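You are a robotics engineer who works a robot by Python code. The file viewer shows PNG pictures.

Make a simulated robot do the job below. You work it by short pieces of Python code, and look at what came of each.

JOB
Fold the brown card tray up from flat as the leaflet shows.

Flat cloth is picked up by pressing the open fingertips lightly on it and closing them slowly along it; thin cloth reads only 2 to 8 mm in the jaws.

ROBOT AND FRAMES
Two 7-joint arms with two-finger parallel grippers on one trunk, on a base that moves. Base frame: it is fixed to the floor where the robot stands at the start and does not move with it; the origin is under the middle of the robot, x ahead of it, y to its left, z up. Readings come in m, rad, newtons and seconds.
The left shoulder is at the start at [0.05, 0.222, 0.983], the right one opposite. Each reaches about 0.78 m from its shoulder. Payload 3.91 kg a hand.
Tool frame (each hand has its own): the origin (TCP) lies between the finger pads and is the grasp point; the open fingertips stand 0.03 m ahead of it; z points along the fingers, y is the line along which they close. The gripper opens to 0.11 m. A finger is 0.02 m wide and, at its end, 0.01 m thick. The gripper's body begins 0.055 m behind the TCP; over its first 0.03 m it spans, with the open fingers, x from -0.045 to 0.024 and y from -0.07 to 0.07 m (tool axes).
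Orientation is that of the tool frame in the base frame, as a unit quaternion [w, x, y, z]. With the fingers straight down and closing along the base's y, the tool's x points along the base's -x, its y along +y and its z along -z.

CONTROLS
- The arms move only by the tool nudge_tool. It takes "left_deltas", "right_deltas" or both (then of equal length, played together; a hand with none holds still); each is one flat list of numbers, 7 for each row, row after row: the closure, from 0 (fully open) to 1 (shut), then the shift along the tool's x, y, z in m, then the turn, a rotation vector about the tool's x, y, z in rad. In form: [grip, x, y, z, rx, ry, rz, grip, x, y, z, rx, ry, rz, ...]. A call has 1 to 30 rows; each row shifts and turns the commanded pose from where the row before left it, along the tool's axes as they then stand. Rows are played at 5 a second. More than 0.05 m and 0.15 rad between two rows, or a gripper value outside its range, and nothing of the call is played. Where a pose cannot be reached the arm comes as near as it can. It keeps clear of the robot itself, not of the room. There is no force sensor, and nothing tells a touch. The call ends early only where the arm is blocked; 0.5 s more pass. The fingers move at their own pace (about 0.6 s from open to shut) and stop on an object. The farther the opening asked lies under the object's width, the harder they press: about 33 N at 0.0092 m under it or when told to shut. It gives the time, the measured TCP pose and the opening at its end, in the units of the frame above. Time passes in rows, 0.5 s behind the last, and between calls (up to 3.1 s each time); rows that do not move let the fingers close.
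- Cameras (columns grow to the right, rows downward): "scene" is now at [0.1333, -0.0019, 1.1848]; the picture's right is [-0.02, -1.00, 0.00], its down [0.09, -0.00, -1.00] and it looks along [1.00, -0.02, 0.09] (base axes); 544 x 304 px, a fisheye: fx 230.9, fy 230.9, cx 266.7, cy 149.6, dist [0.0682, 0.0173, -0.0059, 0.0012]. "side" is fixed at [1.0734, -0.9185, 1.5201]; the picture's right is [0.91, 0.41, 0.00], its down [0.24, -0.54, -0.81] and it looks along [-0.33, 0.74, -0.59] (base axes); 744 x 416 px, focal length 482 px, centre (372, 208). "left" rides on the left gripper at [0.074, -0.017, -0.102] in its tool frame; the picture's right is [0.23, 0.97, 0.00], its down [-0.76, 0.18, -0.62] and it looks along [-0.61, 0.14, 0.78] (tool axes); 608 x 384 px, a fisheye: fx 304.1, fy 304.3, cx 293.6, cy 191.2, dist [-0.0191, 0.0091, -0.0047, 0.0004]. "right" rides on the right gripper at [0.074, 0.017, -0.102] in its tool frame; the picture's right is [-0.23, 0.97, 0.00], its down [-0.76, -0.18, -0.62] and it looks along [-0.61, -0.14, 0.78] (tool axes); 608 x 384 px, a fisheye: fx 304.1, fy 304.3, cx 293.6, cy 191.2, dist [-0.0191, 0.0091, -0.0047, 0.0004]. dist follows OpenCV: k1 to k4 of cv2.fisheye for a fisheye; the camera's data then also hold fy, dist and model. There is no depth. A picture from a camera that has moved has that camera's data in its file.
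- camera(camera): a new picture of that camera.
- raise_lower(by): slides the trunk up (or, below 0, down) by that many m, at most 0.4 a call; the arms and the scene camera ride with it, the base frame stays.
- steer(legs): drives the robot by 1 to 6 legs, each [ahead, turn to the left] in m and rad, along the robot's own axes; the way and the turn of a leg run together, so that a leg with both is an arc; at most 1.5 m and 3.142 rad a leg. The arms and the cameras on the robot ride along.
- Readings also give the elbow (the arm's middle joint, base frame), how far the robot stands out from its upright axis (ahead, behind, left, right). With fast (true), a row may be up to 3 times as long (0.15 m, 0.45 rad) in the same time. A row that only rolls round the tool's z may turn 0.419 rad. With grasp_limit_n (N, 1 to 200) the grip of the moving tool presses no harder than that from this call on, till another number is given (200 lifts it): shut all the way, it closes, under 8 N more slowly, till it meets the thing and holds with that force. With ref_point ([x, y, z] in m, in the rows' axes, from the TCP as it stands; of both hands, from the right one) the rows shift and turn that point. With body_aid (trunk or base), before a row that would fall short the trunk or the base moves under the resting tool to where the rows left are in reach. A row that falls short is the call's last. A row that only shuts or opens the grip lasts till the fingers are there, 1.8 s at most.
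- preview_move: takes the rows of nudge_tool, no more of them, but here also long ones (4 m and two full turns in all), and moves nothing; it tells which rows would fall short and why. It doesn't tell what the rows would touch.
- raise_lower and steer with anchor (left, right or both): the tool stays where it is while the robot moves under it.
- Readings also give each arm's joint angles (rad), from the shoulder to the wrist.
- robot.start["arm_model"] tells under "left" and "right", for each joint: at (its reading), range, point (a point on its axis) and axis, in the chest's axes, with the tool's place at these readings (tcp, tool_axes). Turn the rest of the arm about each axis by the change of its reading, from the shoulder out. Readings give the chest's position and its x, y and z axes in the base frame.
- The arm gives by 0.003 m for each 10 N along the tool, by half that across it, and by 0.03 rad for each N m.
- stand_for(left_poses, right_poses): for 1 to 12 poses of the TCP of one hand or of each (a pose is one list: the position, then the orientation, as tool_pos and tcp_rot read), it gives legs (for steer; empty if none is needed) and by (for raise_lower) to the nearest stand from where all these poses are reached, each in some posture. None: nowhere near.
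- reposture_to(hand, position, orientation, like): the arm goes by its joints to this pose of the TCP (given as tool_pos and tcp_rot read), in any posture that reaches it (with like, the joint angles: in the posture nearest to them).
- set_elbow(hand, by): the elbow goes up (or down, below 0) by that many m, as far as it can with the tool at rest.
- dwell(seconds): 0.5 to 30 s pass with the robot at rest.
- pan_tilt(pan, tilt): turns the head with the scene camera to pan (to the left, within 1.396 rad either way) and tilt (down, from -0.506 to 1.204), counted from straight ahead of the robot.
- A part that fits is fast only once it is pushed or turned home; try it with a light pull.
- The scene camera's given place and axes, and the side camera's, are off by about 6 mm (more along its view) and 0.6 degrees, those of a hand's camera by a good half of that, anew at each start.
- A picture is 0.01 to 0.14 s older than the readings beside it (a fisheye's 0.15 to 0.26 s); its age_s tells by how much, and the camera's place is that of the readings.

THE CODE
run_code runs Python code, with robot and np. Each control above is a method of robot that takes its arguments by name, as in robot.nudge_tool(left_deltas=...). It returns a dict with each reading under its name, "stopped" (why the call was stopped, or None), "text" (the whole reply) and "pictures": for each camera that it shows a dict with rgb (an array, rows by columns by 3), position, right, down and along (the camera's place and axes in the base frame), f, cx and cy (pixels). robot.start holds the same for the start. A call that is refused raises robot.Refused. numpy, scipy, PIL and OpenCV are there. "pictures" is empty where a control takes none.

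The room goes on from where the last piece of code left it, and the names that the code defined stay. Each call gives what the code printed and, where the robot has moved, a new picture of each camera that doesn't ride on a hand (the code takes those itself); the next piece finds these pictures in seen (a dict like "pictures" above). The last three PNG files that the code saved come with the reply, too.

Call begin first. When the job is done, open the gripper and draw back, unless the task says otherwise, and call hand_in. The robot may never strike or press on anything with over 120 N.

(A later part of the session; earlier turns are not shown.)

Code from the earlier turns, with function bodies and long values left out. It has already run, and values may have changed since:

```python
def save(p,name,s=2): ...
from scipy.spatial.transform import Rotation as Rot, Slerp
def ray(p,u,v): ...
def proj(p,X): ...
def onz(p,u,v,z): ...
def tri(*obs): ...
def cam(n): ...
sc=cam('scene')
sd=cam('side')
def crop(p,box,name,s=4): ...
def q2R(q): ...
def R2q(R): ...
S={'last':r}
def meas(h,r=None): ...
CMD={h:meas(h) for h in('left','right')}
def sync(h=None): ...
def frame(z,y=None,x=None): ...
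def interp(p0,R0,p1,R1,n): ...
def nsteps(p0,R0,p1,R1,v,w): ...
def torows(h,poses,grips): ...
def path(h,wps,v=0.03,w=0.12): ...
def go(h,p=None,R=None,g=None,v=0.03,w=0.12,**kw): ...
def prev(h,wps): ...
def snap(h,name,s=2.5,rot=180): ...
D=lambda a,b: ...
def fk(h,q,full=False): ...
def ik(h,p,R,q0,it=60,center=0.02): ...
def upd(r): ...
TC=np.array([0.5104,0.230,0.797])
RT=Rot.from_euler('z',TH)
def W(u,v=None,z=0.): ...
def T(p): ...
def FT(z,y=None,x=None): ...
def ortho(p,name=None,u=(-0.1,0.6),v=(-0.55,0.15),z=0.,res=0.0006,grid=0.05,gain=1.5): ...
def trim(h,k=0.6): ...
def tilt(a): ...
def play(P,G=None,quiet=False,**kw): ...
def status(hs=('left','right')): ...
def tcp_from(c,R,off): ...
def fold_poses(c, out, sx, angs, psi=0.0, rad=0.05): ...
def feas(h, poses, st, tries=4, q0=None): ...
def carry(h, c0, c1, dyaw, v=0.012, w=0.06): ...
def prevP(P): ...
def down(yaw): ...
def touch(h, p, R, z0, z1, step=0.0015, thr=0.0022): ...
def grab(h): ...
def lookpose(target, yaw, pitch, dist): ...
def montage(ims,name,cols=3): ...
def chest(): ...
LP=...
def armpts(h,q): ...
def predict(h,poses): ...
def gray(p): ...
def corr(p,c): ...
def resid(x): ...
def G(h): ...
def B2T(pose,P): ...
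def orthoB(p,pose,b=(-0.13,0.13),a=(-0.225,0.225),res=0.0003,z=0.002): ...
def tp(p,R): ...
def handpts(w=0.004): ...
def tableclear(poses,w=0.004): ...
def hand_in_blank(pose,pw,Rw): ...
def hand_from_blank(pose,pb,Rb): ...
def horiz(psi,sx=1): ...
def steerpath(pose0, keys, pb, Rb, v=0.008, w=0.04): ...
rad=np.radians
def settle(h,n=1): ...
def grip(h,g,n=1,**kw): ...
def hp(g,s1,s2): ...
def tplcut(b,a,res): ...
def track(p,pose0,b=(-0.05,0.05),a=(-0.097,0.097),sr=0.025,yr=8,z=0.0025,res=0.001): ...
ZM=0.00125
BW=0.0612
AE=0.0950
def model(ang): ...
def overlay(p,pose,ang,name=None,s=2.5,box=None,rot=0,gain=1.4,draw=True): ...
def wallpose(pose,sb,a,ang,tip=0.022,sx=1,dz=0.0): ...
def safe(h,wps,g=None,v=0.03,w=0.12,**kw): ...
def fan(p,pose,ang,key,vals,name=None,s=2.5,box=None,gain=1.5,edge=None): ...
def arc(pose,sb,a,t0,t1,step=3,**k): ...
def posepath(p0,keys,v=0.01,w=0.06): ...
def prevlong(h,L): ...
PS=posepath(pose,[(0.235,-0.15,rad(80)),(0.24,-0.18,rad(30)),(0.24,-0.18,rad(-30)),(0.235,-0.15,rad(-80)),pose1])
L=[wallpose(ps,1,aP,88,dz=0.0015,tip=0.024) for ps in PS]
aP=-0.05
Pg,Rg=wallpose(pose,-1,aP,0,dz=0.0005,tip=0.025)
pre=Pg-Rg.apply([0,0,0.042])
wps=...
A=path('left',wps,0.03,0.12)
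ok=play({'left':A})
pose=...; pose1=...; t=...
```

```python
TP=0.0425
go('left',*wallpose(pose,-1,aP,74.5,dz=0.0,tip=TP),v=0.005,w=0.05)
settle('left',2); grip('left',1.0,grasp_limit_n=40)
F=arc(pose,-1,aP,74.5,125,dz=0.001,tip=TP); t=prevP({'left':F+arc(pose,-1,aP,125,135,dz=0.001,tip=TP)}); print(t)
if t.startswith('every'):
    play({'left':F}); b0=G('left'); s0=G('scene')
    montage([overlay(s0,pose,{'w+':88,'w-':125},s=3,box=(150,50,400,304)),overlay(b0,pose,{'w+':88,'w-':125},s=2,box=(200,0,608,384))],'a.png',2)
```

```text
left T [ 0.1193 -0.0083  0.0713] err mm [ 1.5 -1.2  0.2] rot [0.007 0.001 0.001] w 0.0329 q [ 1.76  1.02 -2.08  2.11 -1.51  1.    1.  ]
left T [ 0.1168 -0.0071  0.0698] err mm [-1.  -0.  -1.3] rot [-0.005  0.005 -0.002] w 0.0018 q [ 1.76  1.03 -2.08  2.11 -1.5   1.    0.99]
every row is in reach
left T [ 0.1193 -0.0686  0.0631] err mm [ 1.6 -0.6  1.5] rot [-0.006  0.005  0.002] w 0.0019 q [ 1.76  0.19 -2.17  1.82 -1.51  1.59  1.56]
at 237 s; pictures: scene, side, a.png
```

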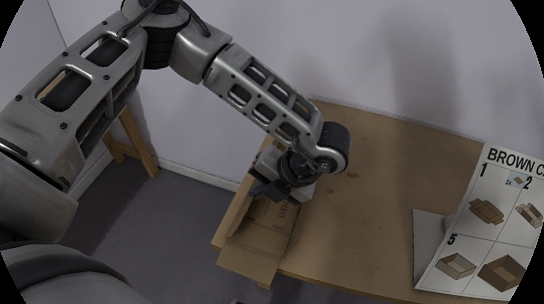

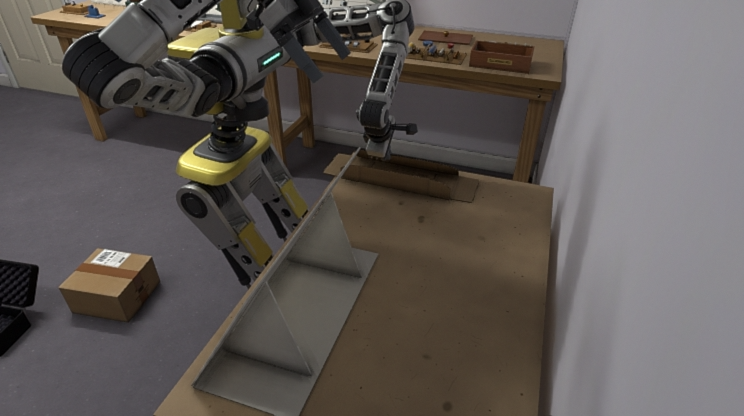

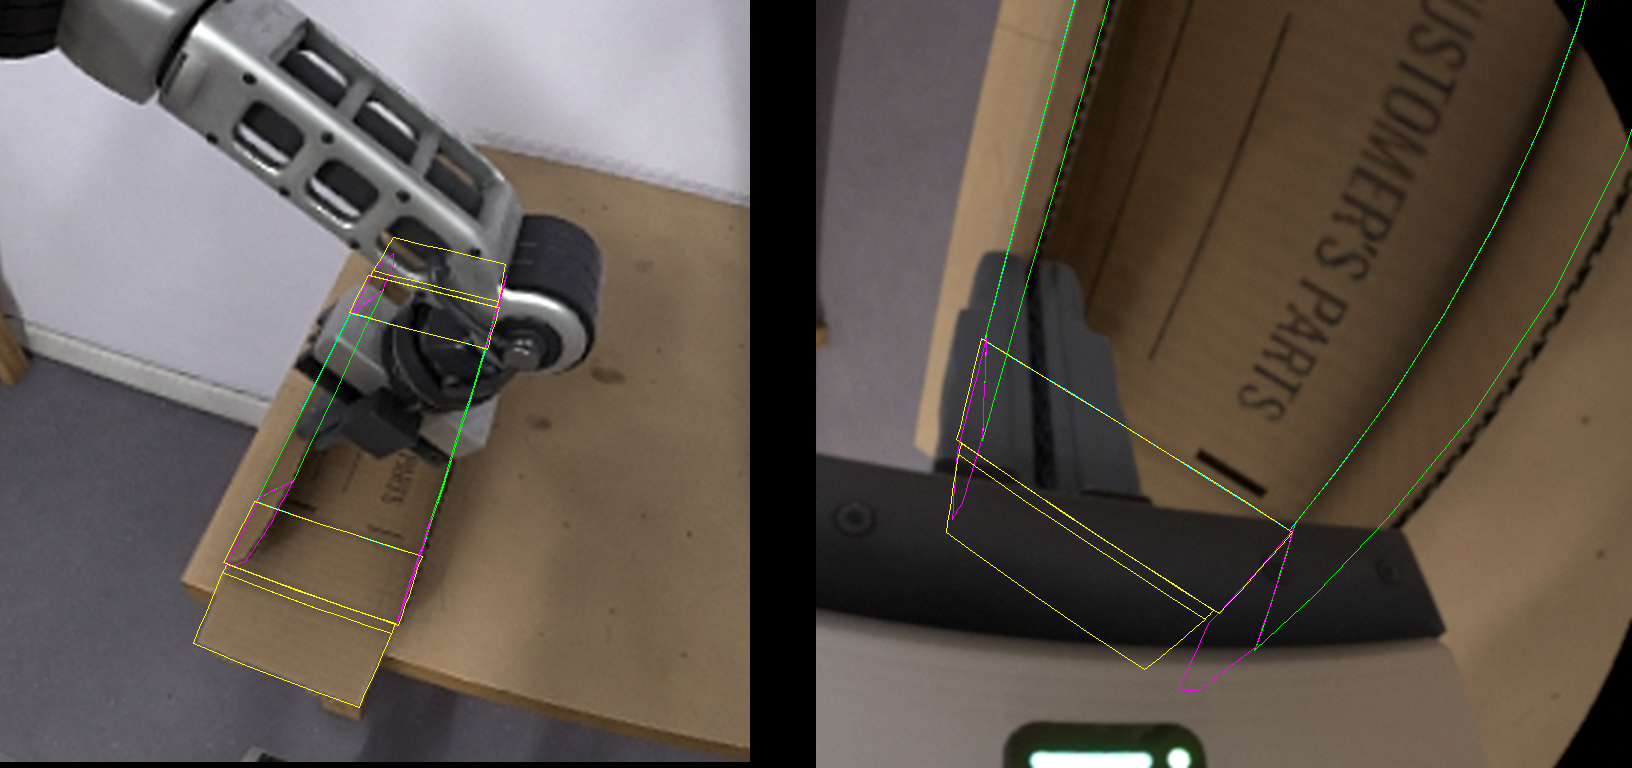

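```python
play({'left':arc(pose,-1,aP,125,136,step=2,dz=0.001,tip=TP)}); b0=G('left')
play({'left':arc(pose,-1,aP,136,88,dz=0.001,tip=TP)})
grip('left',0.6,3); go('left',CMD['left'][0]+[0,0,0.04],v=0.02)
go('left',W(0.10,-0.088,0.13),down(rad(180))); trim('left')
b1=G('left'); pose=track(b1,pose)
montage([overlay(b0,pose,{'w+':88,'w-':136},s=2,box=(200,0,608,384)),overlay(b1,pose,{'w+':88,'w-':88},s=2.5,box=(100,0,500,300))],'a.png',2)
```

```text
left T [ 0.1183 -0.0796  0.0543] err mm [ 0.6 -1.   1.7] rot [-0.01   0.002  0.004] w 0.0019 q [ 1.7   0.03 -2.22  1.68 -1.48  1.71  1.58]
left T [ 0.1181 -0.025   0.0749] err mm [ 0.3 -1.1  0.2] rot [-0.003  0.003 -0.002] w 0.0018 q [ 1.81  0.82 -2.09  2.11 -1.59  1.16  1.24]
left T [ 0.118  -0.0249  0.0749] err mm [ 0.3 -1.   0.2] rot [-0.003  0.003 -0.002] w 0.0442 q [ 1.81  0.82 -2.09  2.11 -1.59  1.16  1.24]
left T [ 0.1179 -0.0247  0.1173] err mm [ 0.1 -0.7  2.6] rot [-0.003  0.001 -0.002] w 0.0442 q [ 1.89  0.85 -2.04  2.13 -1.5   1.23  1.22]
left T [ 0.1009 -0.089   0.1313] err mm [ 0.9 -1.   1.3] rot [-0.008  0.004 -0.001] w 0.0442 q [ 1.92  0.62 -1.99  2.13 -1.43  1.24  1.43]
track left [ 0.1683 -0.0897] -89.94 score 0.56
at 245 s; pictures: scene, side, a.png
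```

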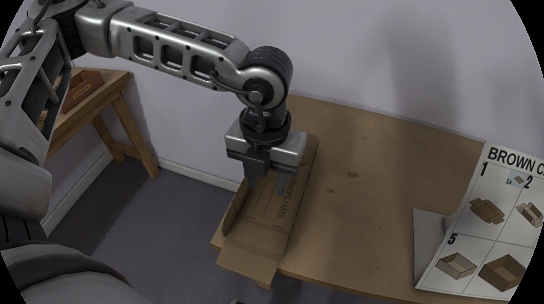

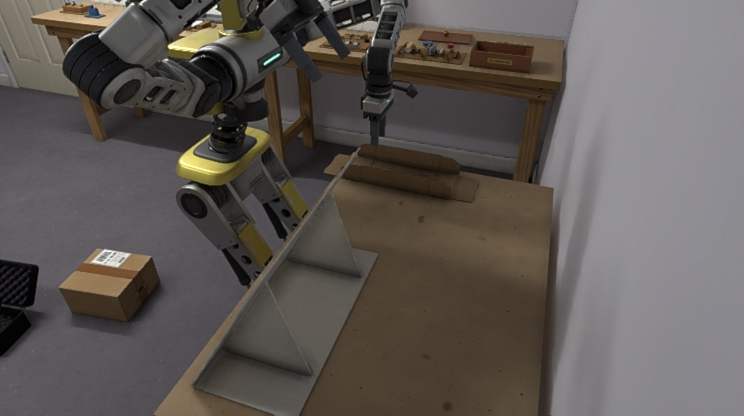

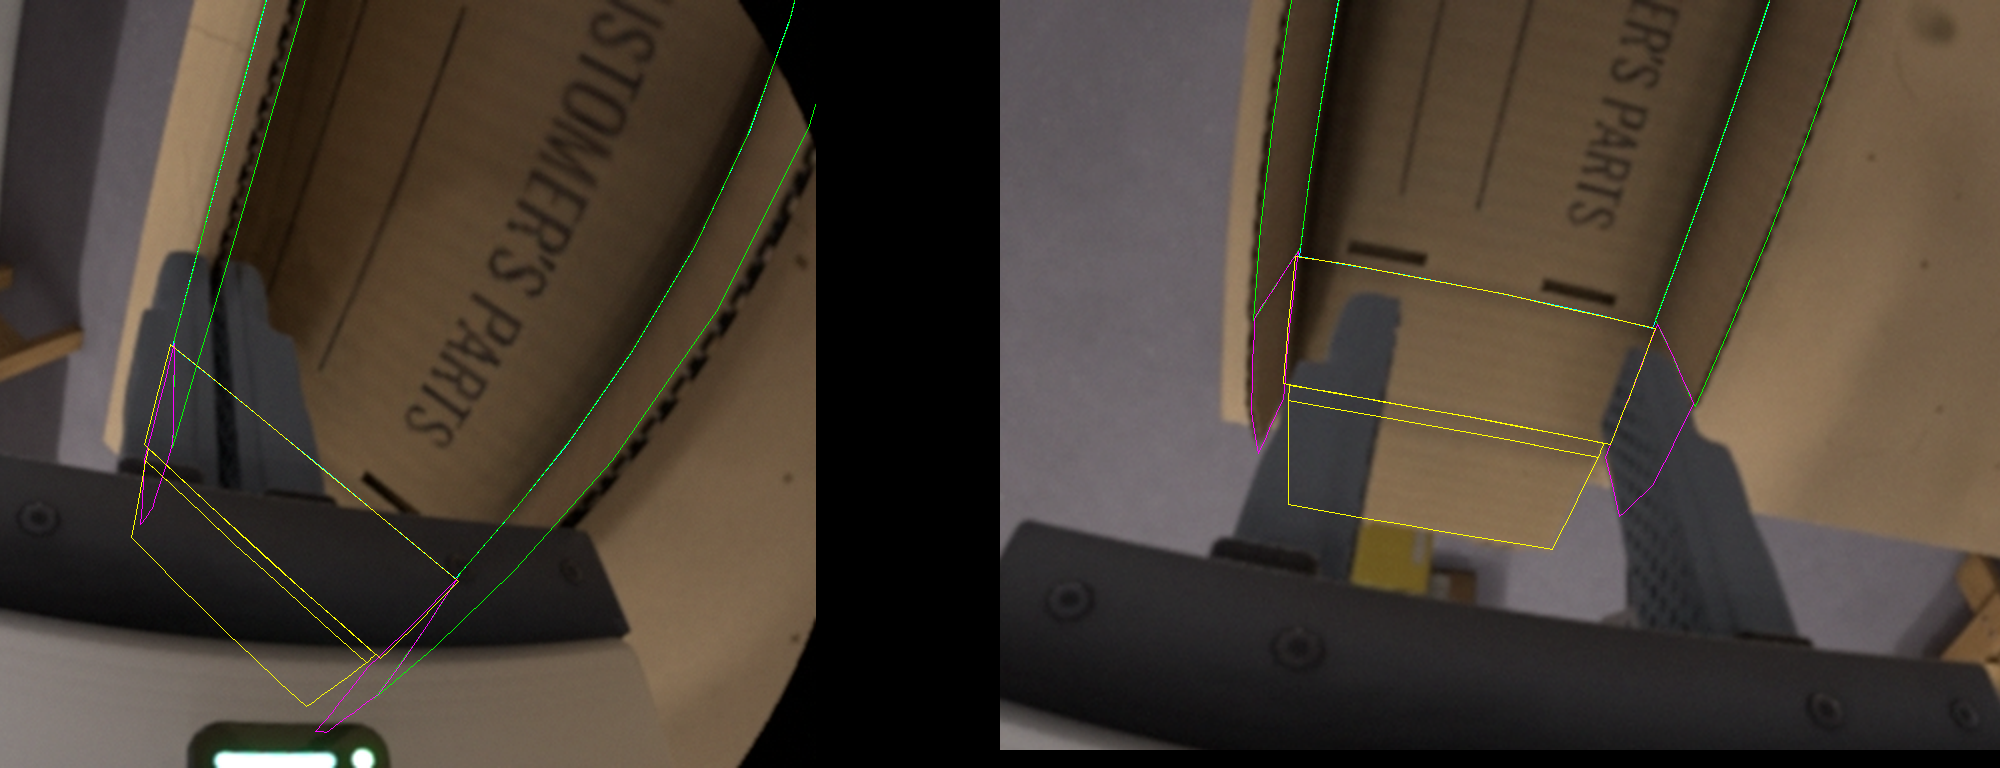

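```python
ANG={'w+':87,'w-':87}
def movetray(pose,sb,a,keys,sx=1,wang=87,release=True):
    Pg,Rg=wallpose(pose,sb,a,wang,dz=0.0005,tip=0.024,sx=sx)
    L=[wallpose(ps,sb,a,wang,dz=0.0015,tip=0.024,sx=sx) for ps in posepath(pose,keys)]
    up=np.array([0,0,0.05])
    A=path('left',[(Pg+up,Rg)],0.03,0.12)
    t=prevlong('left',A+[(Pg,Rg)]+L);print(t[:200],predict('left',A+[(Pg,Rg)]+L))
    if not t.startswith('every'): return None
    play({'left':A},{'left':0.72},quiet=True); trim('left'); go('left',Pg,Rg,v=0.015,quiet=True); settle('left'); grip('left',1.0,grasp_limit_n=20)
    if not 0.001<S['last']['left_gripper_width']<0.005: print('bad grip'); return None
    play({'left':L}); ps=track(G('left'),keys[-1])
    if release:
        go('left',CMD['left'][0]-[0,0,0.001],quiet=True); grip('left',0.72,2,quiet=True); go('left',CMD['left'][0]+up,v=0.02,quiet=True); trim('left')
    return ps
pose=movetray(pose,-1,0.0,[(0.19,-0.14,rad(-115)),(0.19,-0.14,rad(-160)),(0.15,-0.102,rad(-180))])
p=G('scene'); overlay(p,track(p,pose),ANG,'a.png',4,(130,80,400,304))
```

```text
every row is in reach {'leaf': np.float64(0.314), 'table': np.float64(0.245), 'err': np.float64(0.0), 'margin': np.float64(0.42), 'q': array([ 1.49,  0.46, -1.74,  1.55, -1.59,  1.39, -0.48])}
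left T [ 0.1682 -0.0259  0.0561] err mm [ 0.  -0.3  0.4] rot [-0.004 -0.002  0.008] w 0.0022 q [ 1.74  0.74 -2.08  1.89 -1.55  1.11  1.11]
left T [ 0.2147 -0.1028  0.0578] err mm [ 0.7 -0.8  1.1] rot [ 0.001 -0.006  0.005] w 0.0026 q [ 1.63  0.43 -1.94  1.55 -1.46  1.25 -0.49]
track left [ 0.151  -0.1048] -179.53 score 0.67
track scene [ 0.151  -0.1012] -179.27 score 0.54
at 258 s; pictures: scene, side, a.png
```

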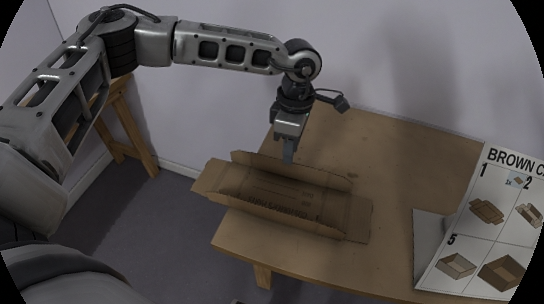

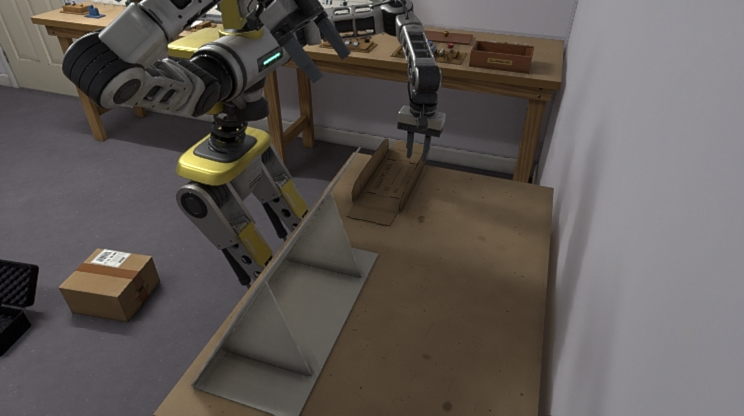

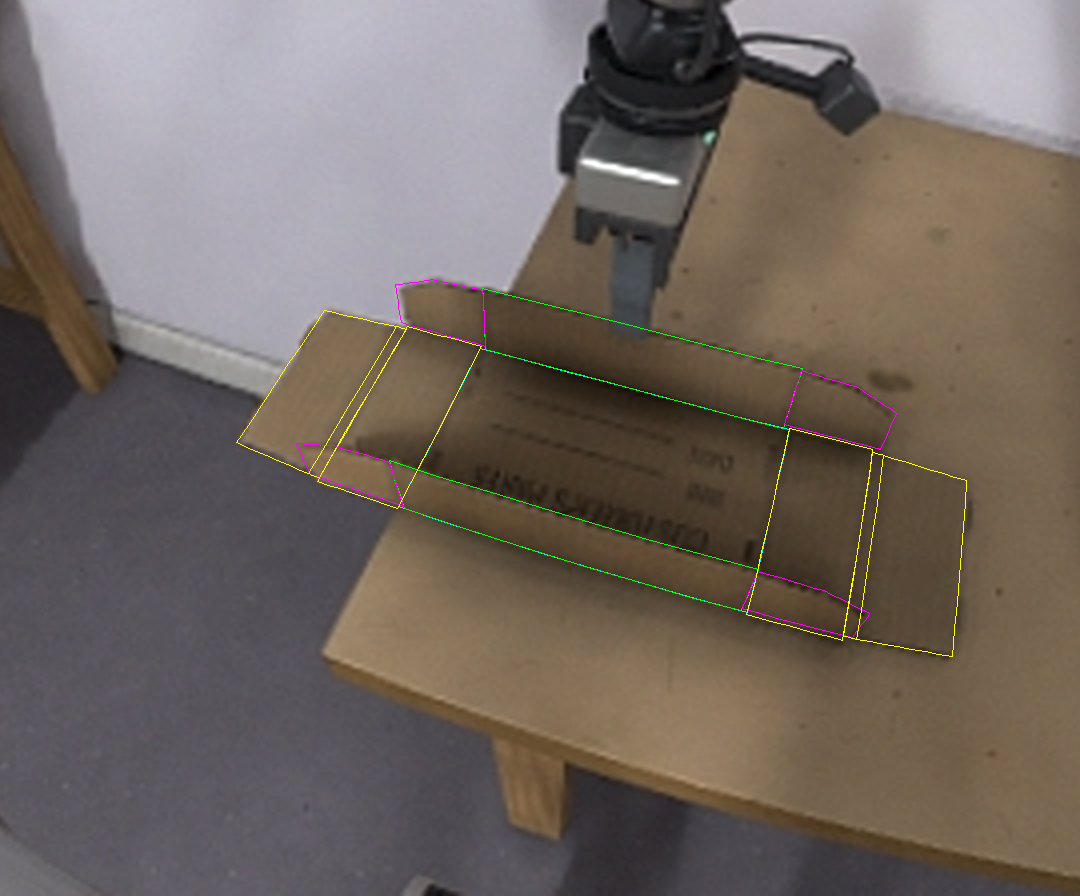

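```python
def earpose(pose,sb,sa,e,wang=87,x=0.036,tip=0.02,lift=0.):
    t=rad(wang);e=rad(e);r_=np.array([sb*np.cos(t),0,np.sin(t)]);n=np.array([-sb*np.sin(t),0,np.cos(t)]);d=sa*np.array([0,1.,0])*np.cos(e)+n*np.sin(e)
    return hand_from_blank(pose,np.array([sb*BW,sa*AE,ZM])+r_*(tip+0.03+lift)+d*x,frame(-r_,x=-d))
p_,R_=earpose(pose,1,-1,0,lift=0.07)
safe('left',[(p_+RT.apply([0,0.06,0.02]),R_)]); trim('left')
RH=FT([0.1,np.sin(rad(25)),-np.cos(rad(25))],x=[-1,0,0])
def holdpose(c,R,z=0.0025):
    H=np.array([[x,y,0.03] for x in(-0.01,0.01) for y in(-0.01,0.01)]);low=R.apply(H)[:,2].min()
    p=W(c[0],c[1],0)-R.apply([0,0,0.03]);p[2]=TC[2]+z-low;return p
PH=holdpose((0.15,-0.17),RH)
safe('right',[(W(0.10,-0.28,0.33),tilt(0.4)),(W(0.17,-0.17,0.17),RH)],g=0.3); trim('right')
pR=G('right'); pose=track(pR,pose); overlay(pR,pose,ANG,'a.png',2.2,rot=180)
print(prev('right',[(PH,RH)]),predict('right',path('right',[(PH,RH)])))
```

```text
left T [0.0846 0.0841 0.142 ] err mm [ 2.1 -1.6  0.9] rot [-0.004 -0.    -0.006] w 0.0303 q [ 1.91  1.32 -1.96  2.29 -1.59  1.44 -0.61]
right T [ 0.1709 -0.1705  0.1716] err mm [ 0.9 -0.5  1.6] rot [-0.004  0.006 -0.002] w 0.0769 q [ 1.86  0.4  -1.87  1.83 -1.36  0.89 -1.75]
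track right [ 0.1508 -0.1022] -179.34 score 0.75
every row is in reach {'leaf': np.float64(0.059), 'table': np.float64(0.206), 'err': np.float64(0.0), 'margin': np.float64(0.63), 'q': array([ 1.47,  0.45, -1.89,  1.87, -1.84,  0.81, -1.62])}
at 263 s; pictures: scene, side, a.png
```

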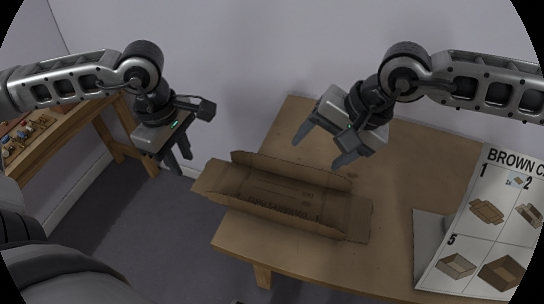

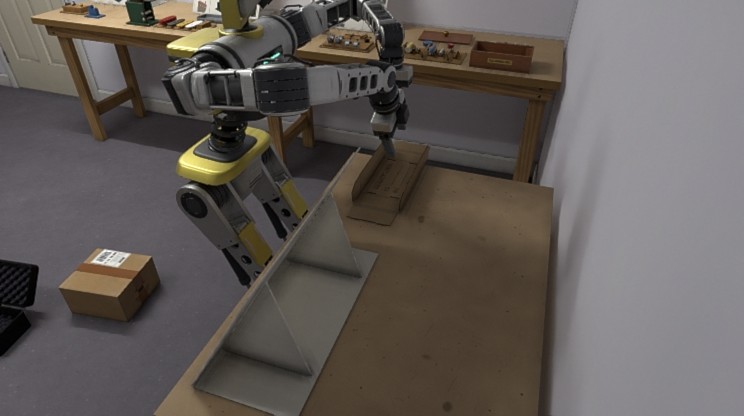

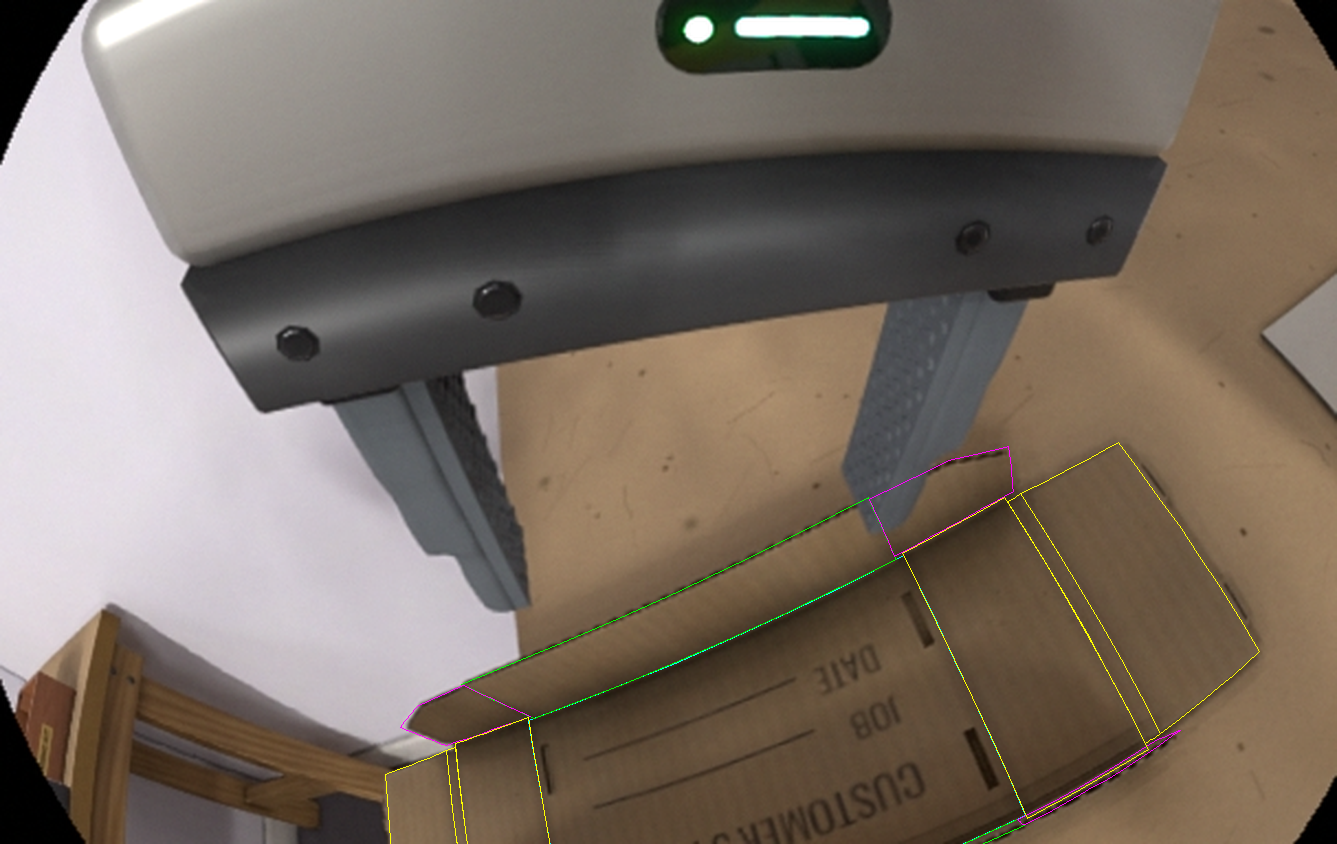

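```python
def leafnow(h='right'):
    P=armpts(h,S['last'][h+'_joint angles']);d=np.linalg.norm(P[:,None]-LP[None],axis=2).min(1);return round(d.min(),3),int(d.argmin()),T(S['last'][h+'_elbow'])
print(leafnow())
print(tri((sc,756/3,173/3),(sd,359,148))[0],T(tri((sc,756/3,173/3),(sd,359,148))[0]))
for lean,fw,u in [(25,0.1,0.15),(15,0.1,0.15),(15,0.35,0.165),(10,0.3,0.16),(0,0.3,0.16),(15,0.5,0.18),(10,0.15,0.13)]:
    R_=FT([np.tan(fw),np.tan(rad(lean)),-1],x=[-1,0,0]);p_=holdpose((u,-0.17),R_)
    print(lean,fw,u,predict('right',path('right',[(p_+[0,0,0.12],R_),(p_,R_)])))
```

```text
(np.float64(0.128), 10, array([ 0.0769, -0.5175,  0.4078]))
[ 0.711  -0.1704  1.0637] [ 0.1667 -0.4156  0.2637]
25 0.1 0.15 {'leaf': np.float64(0.058), 'table': np.float64(0.206), 'err': np.float64(0.0), 'margin': np.float64(0.56), 'q': array([ 1.46,  0.45, -1.87,  1.86, -1.83,  0.83, -1.64])}
15 0.1 0.15 {'leaf': np.float64(0.067), 'table': np.float64(0.218), 'err': np.float64(0.0), 'margin': np.float64(0.63), 'q': array([ 1.52,  0.33, -1.9 ,  1.81, -1.8 ,  0.98, -1.58])}
15 0.35 0.165 {'leaf': np.float64(0.076), 'table': np.float64(0.209), 'err': np.float64(0.0), 'margin': np.float64(0.5), 'q': array([ 1.52,  0.31, -1.94,  1.92, -2.18,  1.03, -1.26])}
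10 0.3 0.16 {'leaf': np.float64(0.078), 'table': np.float64(0.214), 'err': np.float64(0.0), 'margin': np.float64(0.56), 'q': array([ 1.55,  0.25, -1.95,  1.87, -2.06,  1.09, -1.32])}
0 0.3 0.16 {'leaf': np.float64(0.083), 'table': np.float64(0.216), 'err': np.float64(0.0), 'margin': np.float64(0.52), 'q': array([ 1.57,  0.12, -1.96,  1.78, -1.97,  1.24, -1.36])}
15 0.5 0.18 {'leaf': np.float64(0.077), 'table': np.float64(0.198), 'err': np.float64(0.0001), 'margin': np.float64(0.46), 'q': array([ 1.52,  0.28, -1.99,  1.94, -2.38,  1.08, -1.11])}
10 0.15 0.13 {'leaf': np.float64(0.078), 'table': np.float64(0.22), 'err': np.float64(0.0), 'margin': np.float64(0.56), 'q': array([ 1.55,  0.26, -1.92,  1.88, -1.89,  1.08, -1.41])}
at 263 s; pictures: none, as the robot has not moved
```

```python
upd(robot.raise_lower(by=0.07))
RH=FT([np.tan(0.25),np.tan(rad(15)),-1],x=[-1,0,0]); PH=holdpose((0.157,-0.168),RH)
go('right',PH+[0,0,0.14],RH,g=1.0,grasp_limit_n=20); trim('right'); print(leafnow())
r=robot.set_elbow(hand='right',by=0.05); S['last']=r; print(r['stopped'],leafnow()); status(['right'])
for dz in(0.09,0.05,0.015):
    go('right',PH+[0,0,dz],RH,v=0.02); trim('right'); c=leafnow(); print(c)
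    if c[0]<0.10: break
```

```text
stopped None base [0.2823, 0.0079, 0.087] chest [0.2822, 0.0133, 1.2032] out [0.456, 0.293, 0.571, 0.382]
right T [ 0.1481 -0.1763  0.175 ] err mm [-1.7 -0.7 -0.5] rot [0.011 0.    0.001] w 0.0467 q [ 1.89  0.26 -2.07  1.96 -1.74  0.84 -1.34]
(np.float64(0.181), 10, array([ 0.0865, -0.4806,  0.4849]))
None (np.float64(0.204), 11, array([ 0.0741, -0.445 ,  0.5301]))
right T [ 0.149  -0.1765  0.1748] err mm [ 0.2 -0.5 -0.4] rot [-0.003 -0.005 -0.003] w 0.0107 q [ 2.05  0.15 -2.25  1.95 -1.65  0.64 -1.29]
right T [ 0.1493 -0.1744  0.1251] err mm [-0.6  1.2 -0.4] rot [ 0.004 -0.006 -0.003] w 0.0002 q [ 1.89  0.14 -2.26  1.91 -1.86  0.67 -1.2 ]
(np.float64(0.167), 10, array([ 0.0896, -0.4462,  0.482 ]))
right T [ 0.15   -0.1754  0.0866] err mm [0.2 0.1 1.1] rot [-0.001  0.002 -0.002] w 0.0002 q [ 1.76  0.15 -2.25  1.85 -1.96  0.69 -1.19]
(np.float64(0.139), 9, array([ 0.1012, -0.4479,  0.4448]))
right T [ 0.1506 -0.1762  0.0511] err mm [ 0.8 -0.7  0.6] rot [-0.001  0.002 -0.002] w 0.0002 q [ 1.62  0.16 -2.24  1.78 -2.07  0.72 -1.19]
(np.float64(0.113), 9, array([ 0.1008, -0.4527,  0.4057]))
at 270 s; pictures: scene, side
```

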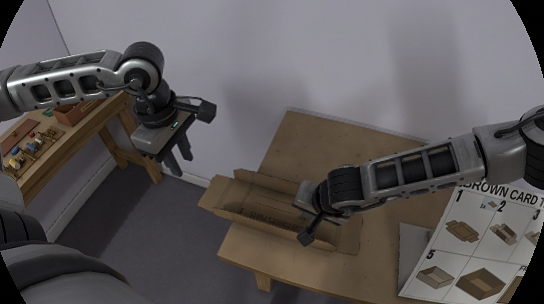

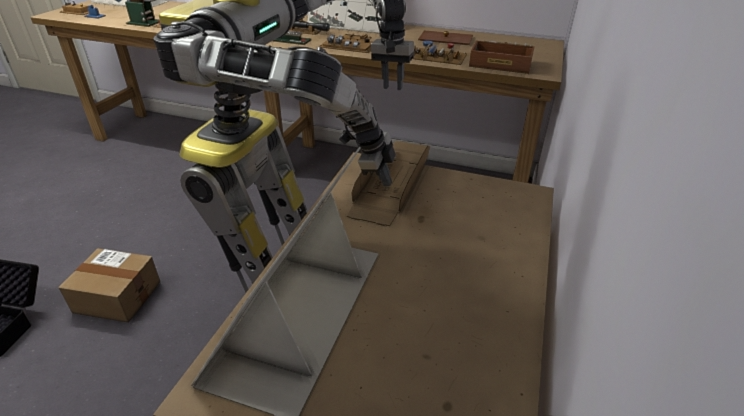

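```python
zc=touch('right',PH,RH,0.005,-0.005,thr=0.002); print(leafnow())
def eararc(pose,sb,sa,e0,e1,step=5,**k):
    n=max(1,int(np.ceil(abs(e1-e0)/step)));return [earpose(pose,sb,sa,e,**k) for e in np.linspace(e0,e1,n+1)[1:]]
pu=earpose(pose,1,-1,0,lift=0.05); pd=earpose(pose,1,-1,0)
print(prevlong('left',path('left',[pu,pd])+eararc(pose,1,-1,0,128)))
safe('left',[pu],g=0.8); trim('left'); go('left',*pd,v=0.015); settle('left')
pL=G('left'); pR=G('right')
montage([overlay(pL,pose,ANG,s=1.5),overlay(pR,pose,ANG,s=1.5,rot=180)],'a.png',2)
```

```text
5.0 4.6 | 3.5 2.2 | 2.0 1.1 | 0.5 0.6 | -1.0 -0.5 | -2.5 -2.8 | -4.0 -3.3 | no contact
(np.float64(0.106), 9, array([ 0.0975, -0.4491,  0.3915]))
every row is in reach
left T [0.0835 0.03   0.1017] err mm [0.6 1.9 0.6] rot [ 0.005 -0.003  0.002] w 0.0222 q [ 1.7   1.04 -2.15  2.24 -1.89  1.15 -0.3 ]
left T [0.0868 0.0281 0.0516] err mm [1.3 0.  0.4] rot [ 0.005 -0.003  0.002] w 0.0222 q [ 1.56  0.97 -2.17  2.14 -2.01  1.06 -0.26]
at 277 s; pictures: scene, side, a.png
```

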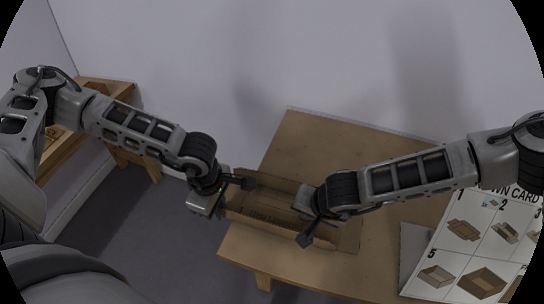

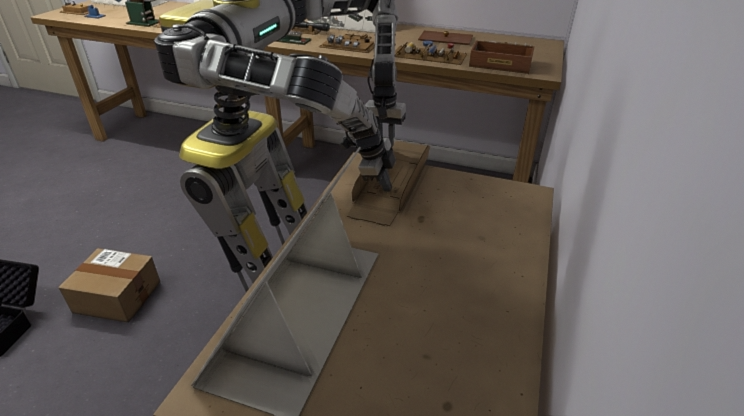

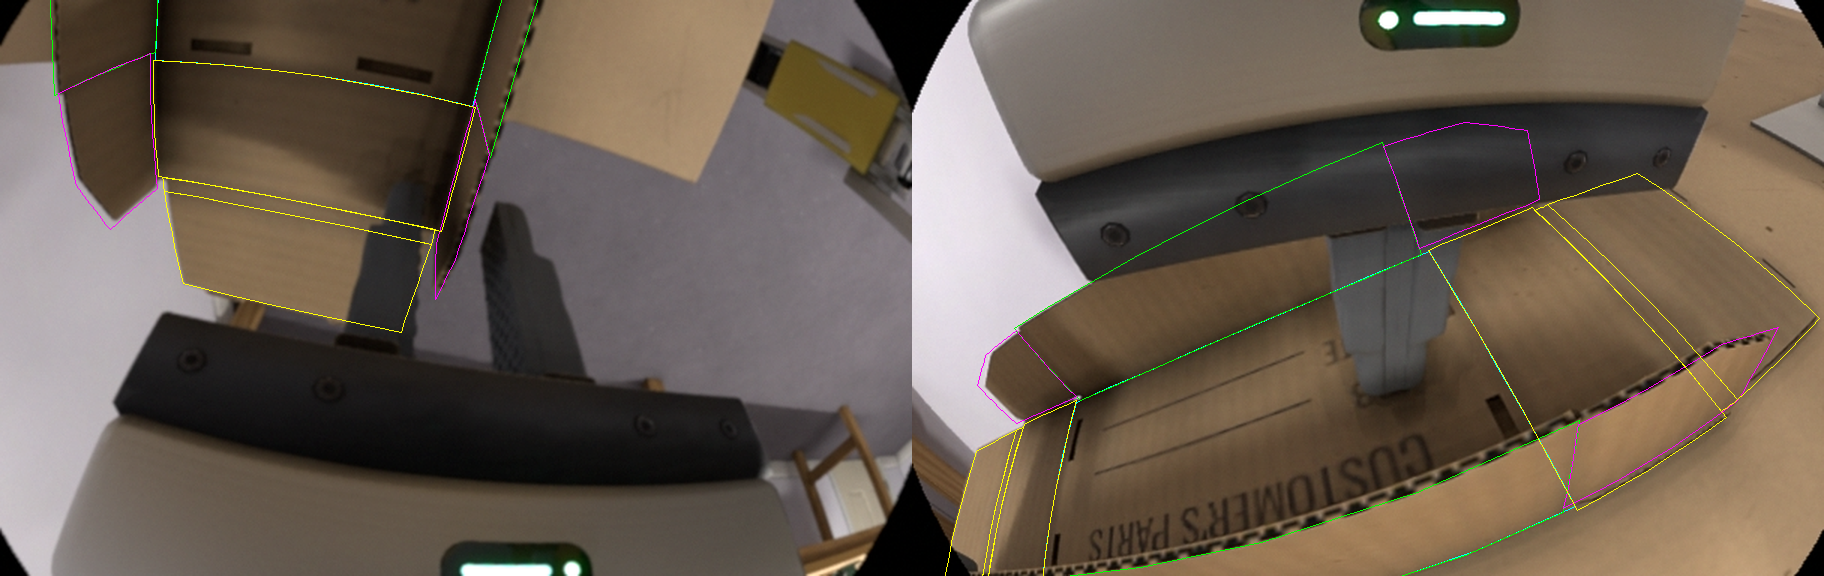

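```python
zc=touch('right',PH,RH,-0.005,-0.010,step=0.001,thr=0.0025); print(leafnow())
if zc is not None:
    grip('left',0.945,3)
    play({'left':eararc(pose,1,-1,0,90)}); pL=G('left'); pR=G('right'); ps=track(pR,pose)
    montage([overlay(pL,pose,{**ANG,'e+-':90},s=1.5),overlay(pR,pose,{**ANG,'e+-':90},s=1.5,rot=180)],'a.png',2)
```

```text
-5.0 -3.3 | -6.0 -1.5 | 
(np.float64(0.104), 9, array([ 0.1027, -0.4496,  0.3936]))
left T [0.085  0.0291 0.0512] err mm [-0.5  1.   0. ] rot [-0.001 -0.    -0.001] w 0.0084 q [ 1.56  0.98 -2.17  2.15 -2.    1.05 -0.26]
left T [ 0.1219 -0.0079  0.0538] err mm [ 0.  -0.4  0.7] rot [-0.003  0.002  0.001] w 0.007 q [ 1.62  0.79 -2.19  2.02 -1.87  1.02 -1.81]
track right [ 0.1523 -0.1019] -179.46 score 0.58
at 284 s; pictures: scene, side, a.png
```

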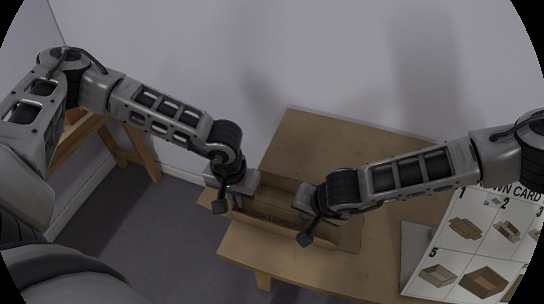

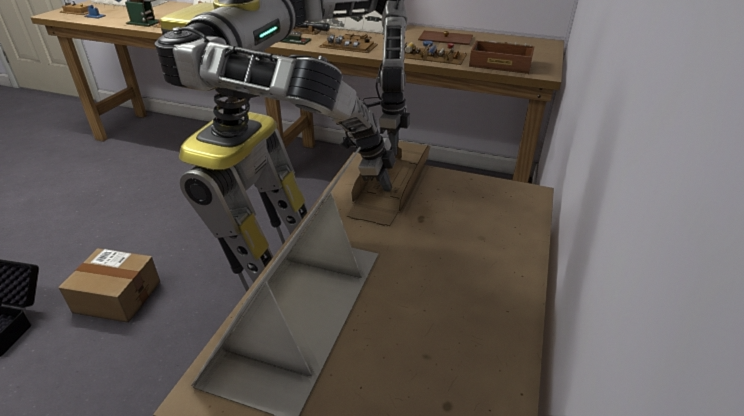

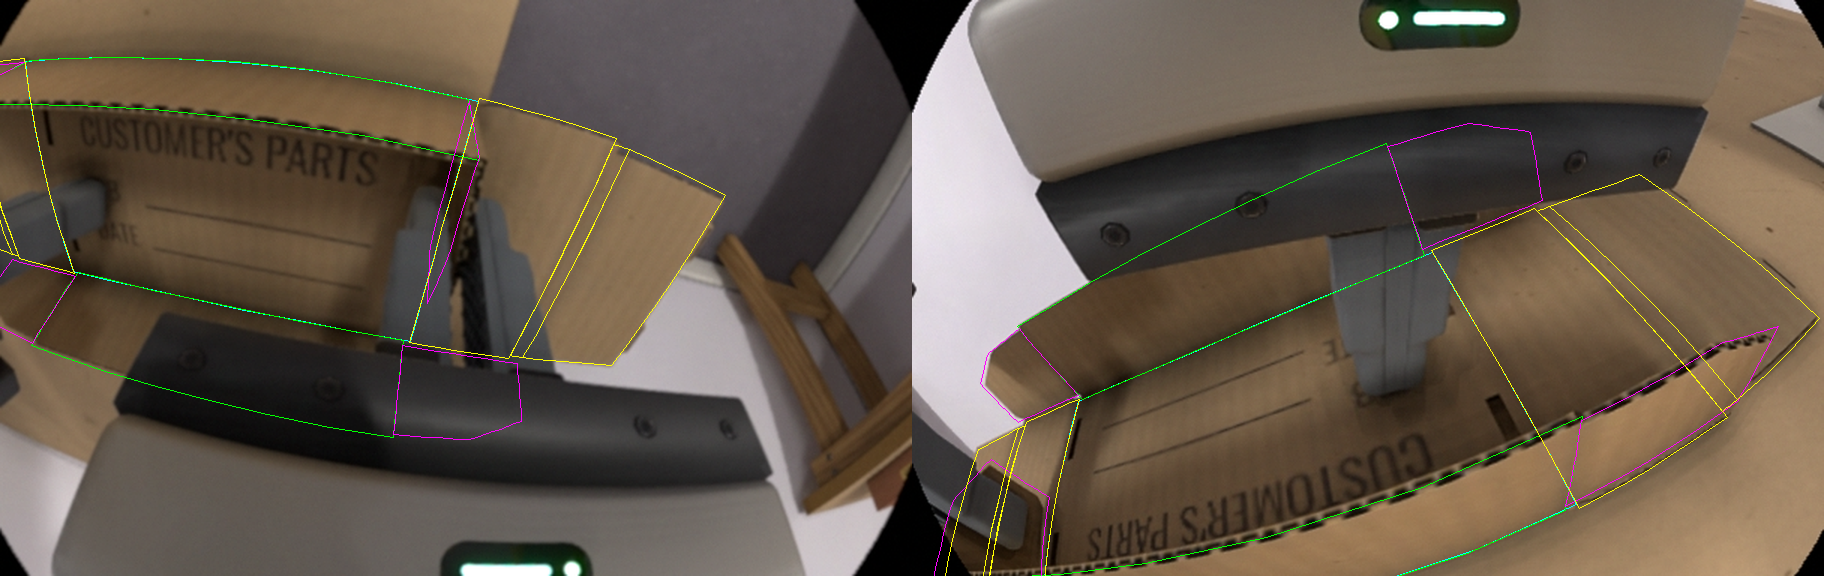

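```python
F=eararc(pose,1,-1,90,132,step=4); t=prevP({'left':F}); print(t)
if t.startswith('every'):
    play({'left':F}); pL0=G('left')
    play({'left':eararc(pose,1,-1,132,83)}); grip('left',0.75,2)
    go('left',*earpose(pose,1,-1,83,lift=0.05),v=0.015); pL=G('left'); pR=G('right'); ps=track(pR,pose)
    montage([overlay(pL0,pose,{**ANG,'e+-':130},s=1.5),overlay(pL,pose,{**ANG,'e+-':83},s=3,box=(150,0,454,192))],'a.png',2)
```

```text
every row is in reach
left T [ 0.1121 -0.0305  0.0512] err mm [-0.8  1.2 -1.4] rot [-0.002  0.003  0.008] w 0.0071 q [ 1.67  0.72 -2.2   2.07 -1.85  1.03 -2.45]
left T [ 0.1202 -0.0024  0.0524] err mm [-1.3  0.7 -0.7] rot [-0.008  0.004  0.004] w 0.0068 q [ 1.58  0.84 -2.12  2.04 -1.88  1.07 -1.72]
left T [0.1205 0.0006 0.0532] err mm [-1.1  3.7  0.1] rot [-0.008  0.002  0.002] w 0.0278 q [ 1.58  0.84 -2.12  2.04 -1.88  1.07 -1.73]
left T [0.1179 0.0001 0.1041] err mm [-1.   3.3  1.1] rot [-0.008  0.002  0.002] w 0.0278 q [ 1.69  0.9  -2.07  2.12 -1.78  1.17 -1.75]
track right [ 0.1519 -0.102 ] -179.47 score 0.64
at 292 s; pictures: scene, side, a.png
```

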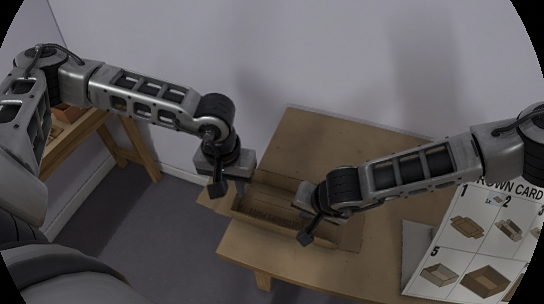

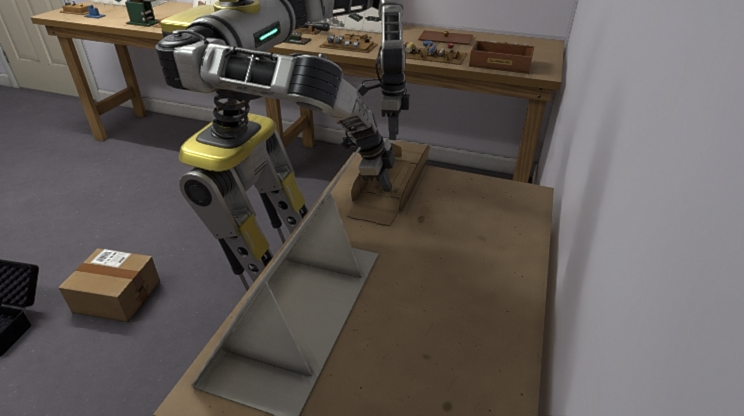

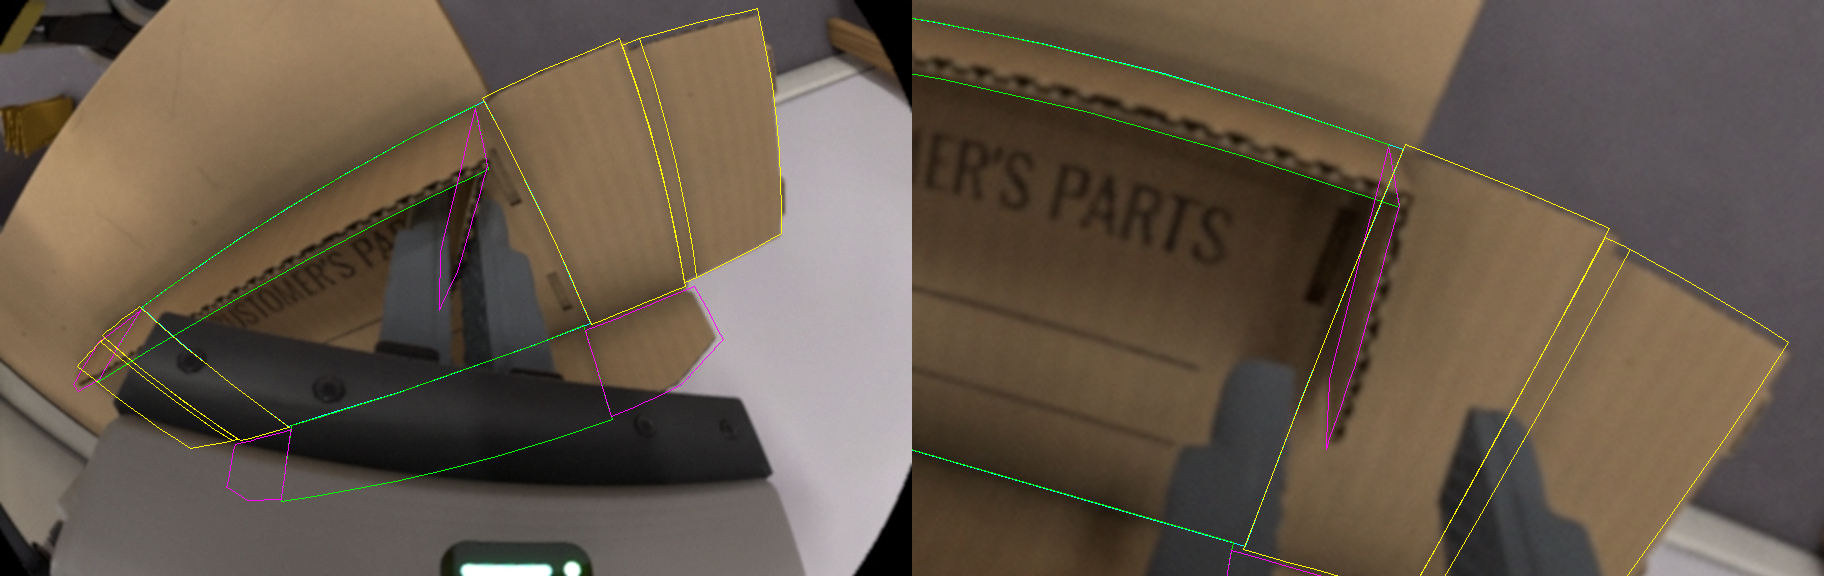

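```python
def doear(pose,sb,sa,emax=135,wang=86):
    pu=earpose(pose,sb,sa,0,lift=0.05,wang=wang); pd=earpose(pose,sb,sa,0,wang=wang)
    A=path('left',[pu]);F=eararc(pose,sb,sa,0,emax,wang=wang)
    t=prevlong('left',A+[pd]+F);print(t[:250])
    if not t.startswith('every'): return
    if not play({'left':A},{'left':0.8},quiet=True): return
    settle('left'); go('left',*pd,v=0.015,quiet=True); settle('left'); grip('left',0.945,3)
    if not play({'left':F}): return
    p0=G('left')
    play({'left':eararc(pose,sb,sa,emax,83,wang=wang)},quiet=True); grip('left',0.75,2,quiet=True)
    go('left',*earpose(pose,sb,sa,83,lift=0.055,wang=wang),v=0.015); trim('left')
    return p0,G('left')
ANG={'w+':86,'w-':86,'e+-':81}
pose=ps
o=doear(pose,-1,-1)
ps=track(G('right'),pose)
montage([overlay(o[0],pose,{**ANG,'e--':130},s=1.5),overlay(o[1],pose,{**ANG,'e--':83},s=2.4,box=(120,0,500,240))],'a.png',2)
```

```text
every row is in reach
left T [0.2135 0.029  0.0527] err mm [-1.9 -0.6  1.6] rot [ 0.008 -0.     0.001] w 0.0069 q [ 1.49  0.71 -1.98  1.52 -1.56  1.16 -0.75]
left T [ 0.1888 -0.0314  0.0516] err mm [-1.7  0.8 -1.3] rot [ 0.003 -0.001  0.003] w 0.0072 q [ 1.48  0.63 -1.96  1.64 -1.61  1.18  1.82]
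left T [ 0.1806 -0.0008  0.107 ] err mm [-3.4  1.6 -1.5] rot [ 0.002 -0.001  0.002] w 0.0269 q [ 1.6   0.76 -1.94  1.76 -1.56  1.27  0.87]
track right [ 0.1517 -0.102 ] -179.28 score 0.64
at 309 s; pictures: scene, side, a.png
```

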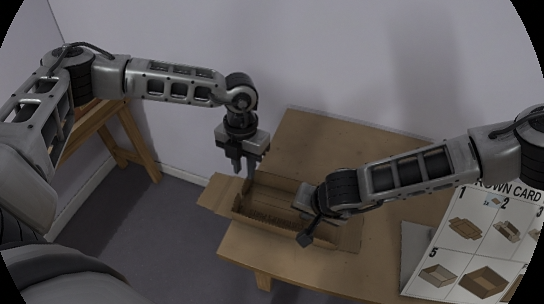

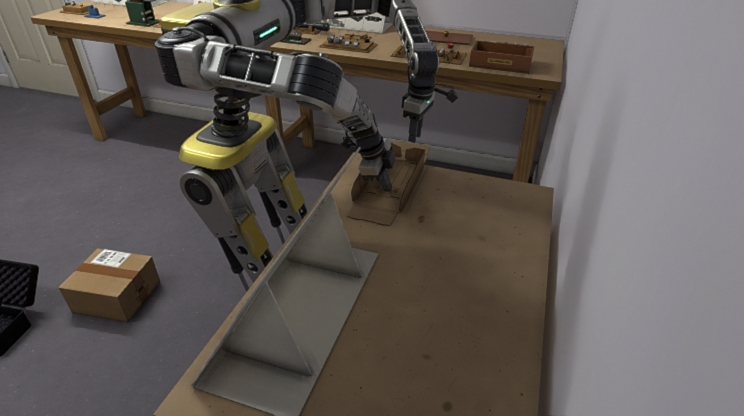

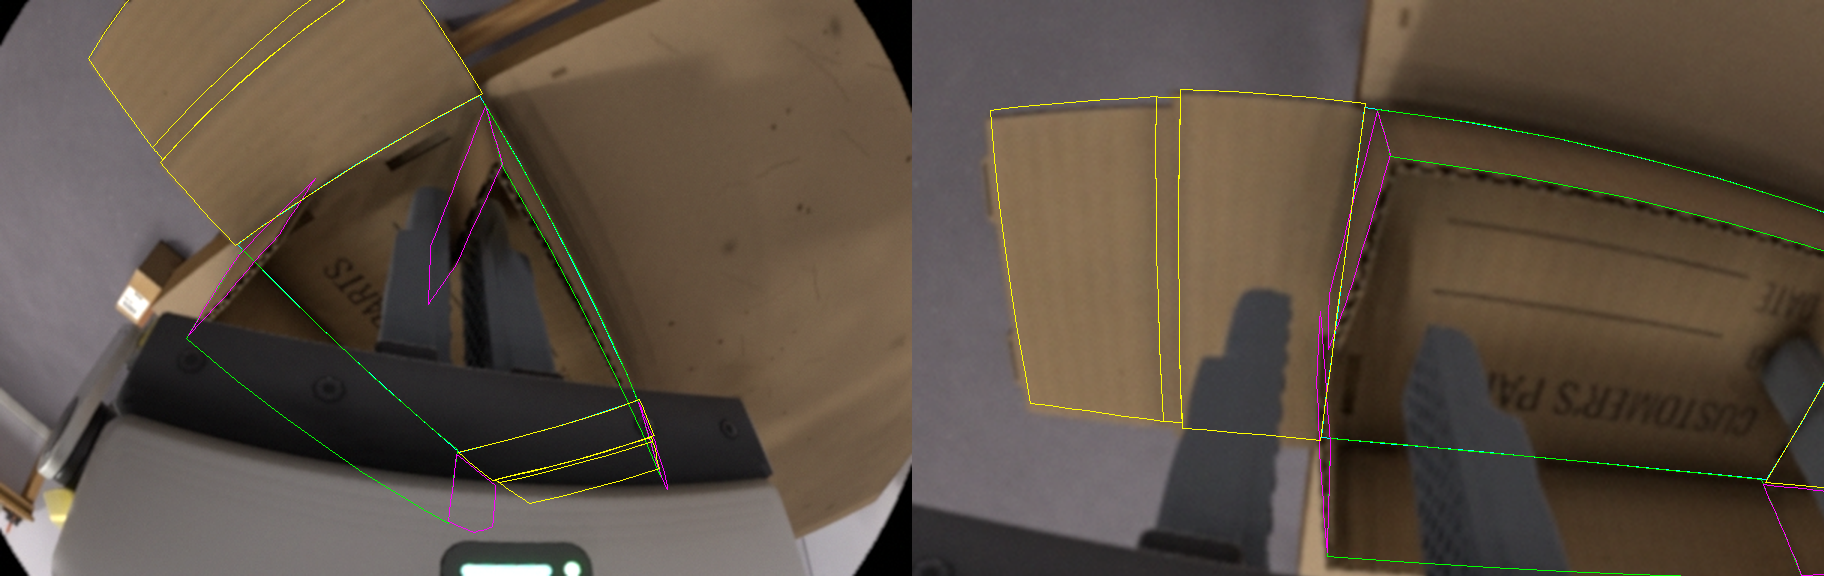

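```python
ANG['e--']=82
go('right',CMD['right'][0]+[0,0,0.14],v=0.02); trim('right')
PARKR=(W(0.12,-0.42,0.47),tilt(0.7))
safe('right',[(W(0.12,-0.28,0.33),tilt(0.4)),PARKR]); print(leafnow())
go('left',W(0.15,-0.02,0.14),down(rad(130)))
ps=movetray(pose,1,0.0,[(0.20,-0.15,rad(-150)),(0.22,-0.16,rad(-90)),(0.20,-0.15,rad(-30)),(0.15,-0.102,0)],sx=-1,wang=86)
if ps is not None:
    pose=ps; p=G('scene'); overlay(p,track(p,pose),ANG,'a.png',4,(130,80,400,304))
```

```text
right T [ 0.1503 -0.1726  0.1692] err mm [ 0.5  3.  -0.3] rot [-0.007 -0.002  0.001] w 0.0002 q [ 1.86  0.26 -2.03  1.95 -1.76  0.89 -1.35]
right T [ 0.1191 -0.4203  0.4702] err mm [-0.9 -0.3  0.2] rot [0.001 0.001 0.002] w 0.0002 q [ 2.65  1.08 -1.83  2.23 -1.38  1.52 -2.01]
(np.float64(0.276), 17, array([-0.1166, -0.6737,  0.5302]))
left T [ 0.1504 -0.0196  0.1381] err mm [ 0.4  0.4 -1.9] rot [ 0.     0.    -0.005] w 0.0269 q [ 1.65  0.8  -1.92  1.97 -1.63  1.28  0.29]
every row is in reach {'leaf': np.float64(0.183), 'table': np.float64(0.245), 'err': np.float64(0.0001), 'margin': np.float64(0.37), 'q': array([ 1.22,  0.43, -1.58,  1.43, -1.81,  1.42,  2.59])}
left T [ 0.087  -0.1018  0.0555] err mm [-0.   0.9 -0.1] rot [ 0.001  0.003 -0.004] w 0.0024 q [ 1.48  0.52 -2.06  2.06 -1.98  1.15  0.09]
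left T [ 0.2146 -0.1018  0.0566] err mm [-0.4  0.2 -0. ] rot [-0.001 -0.003  0.008] w 0.0022 q [ 1.3   0.43 -1.69  1.44 -1.73  1.34  2.61]
track left [ 0.1506 -0.0993] 0.15 score 0.65
track scene [ 0.15   -0.0985] 0.72 score 0.43
at 335 s; pictures: scene, side, a.png
```

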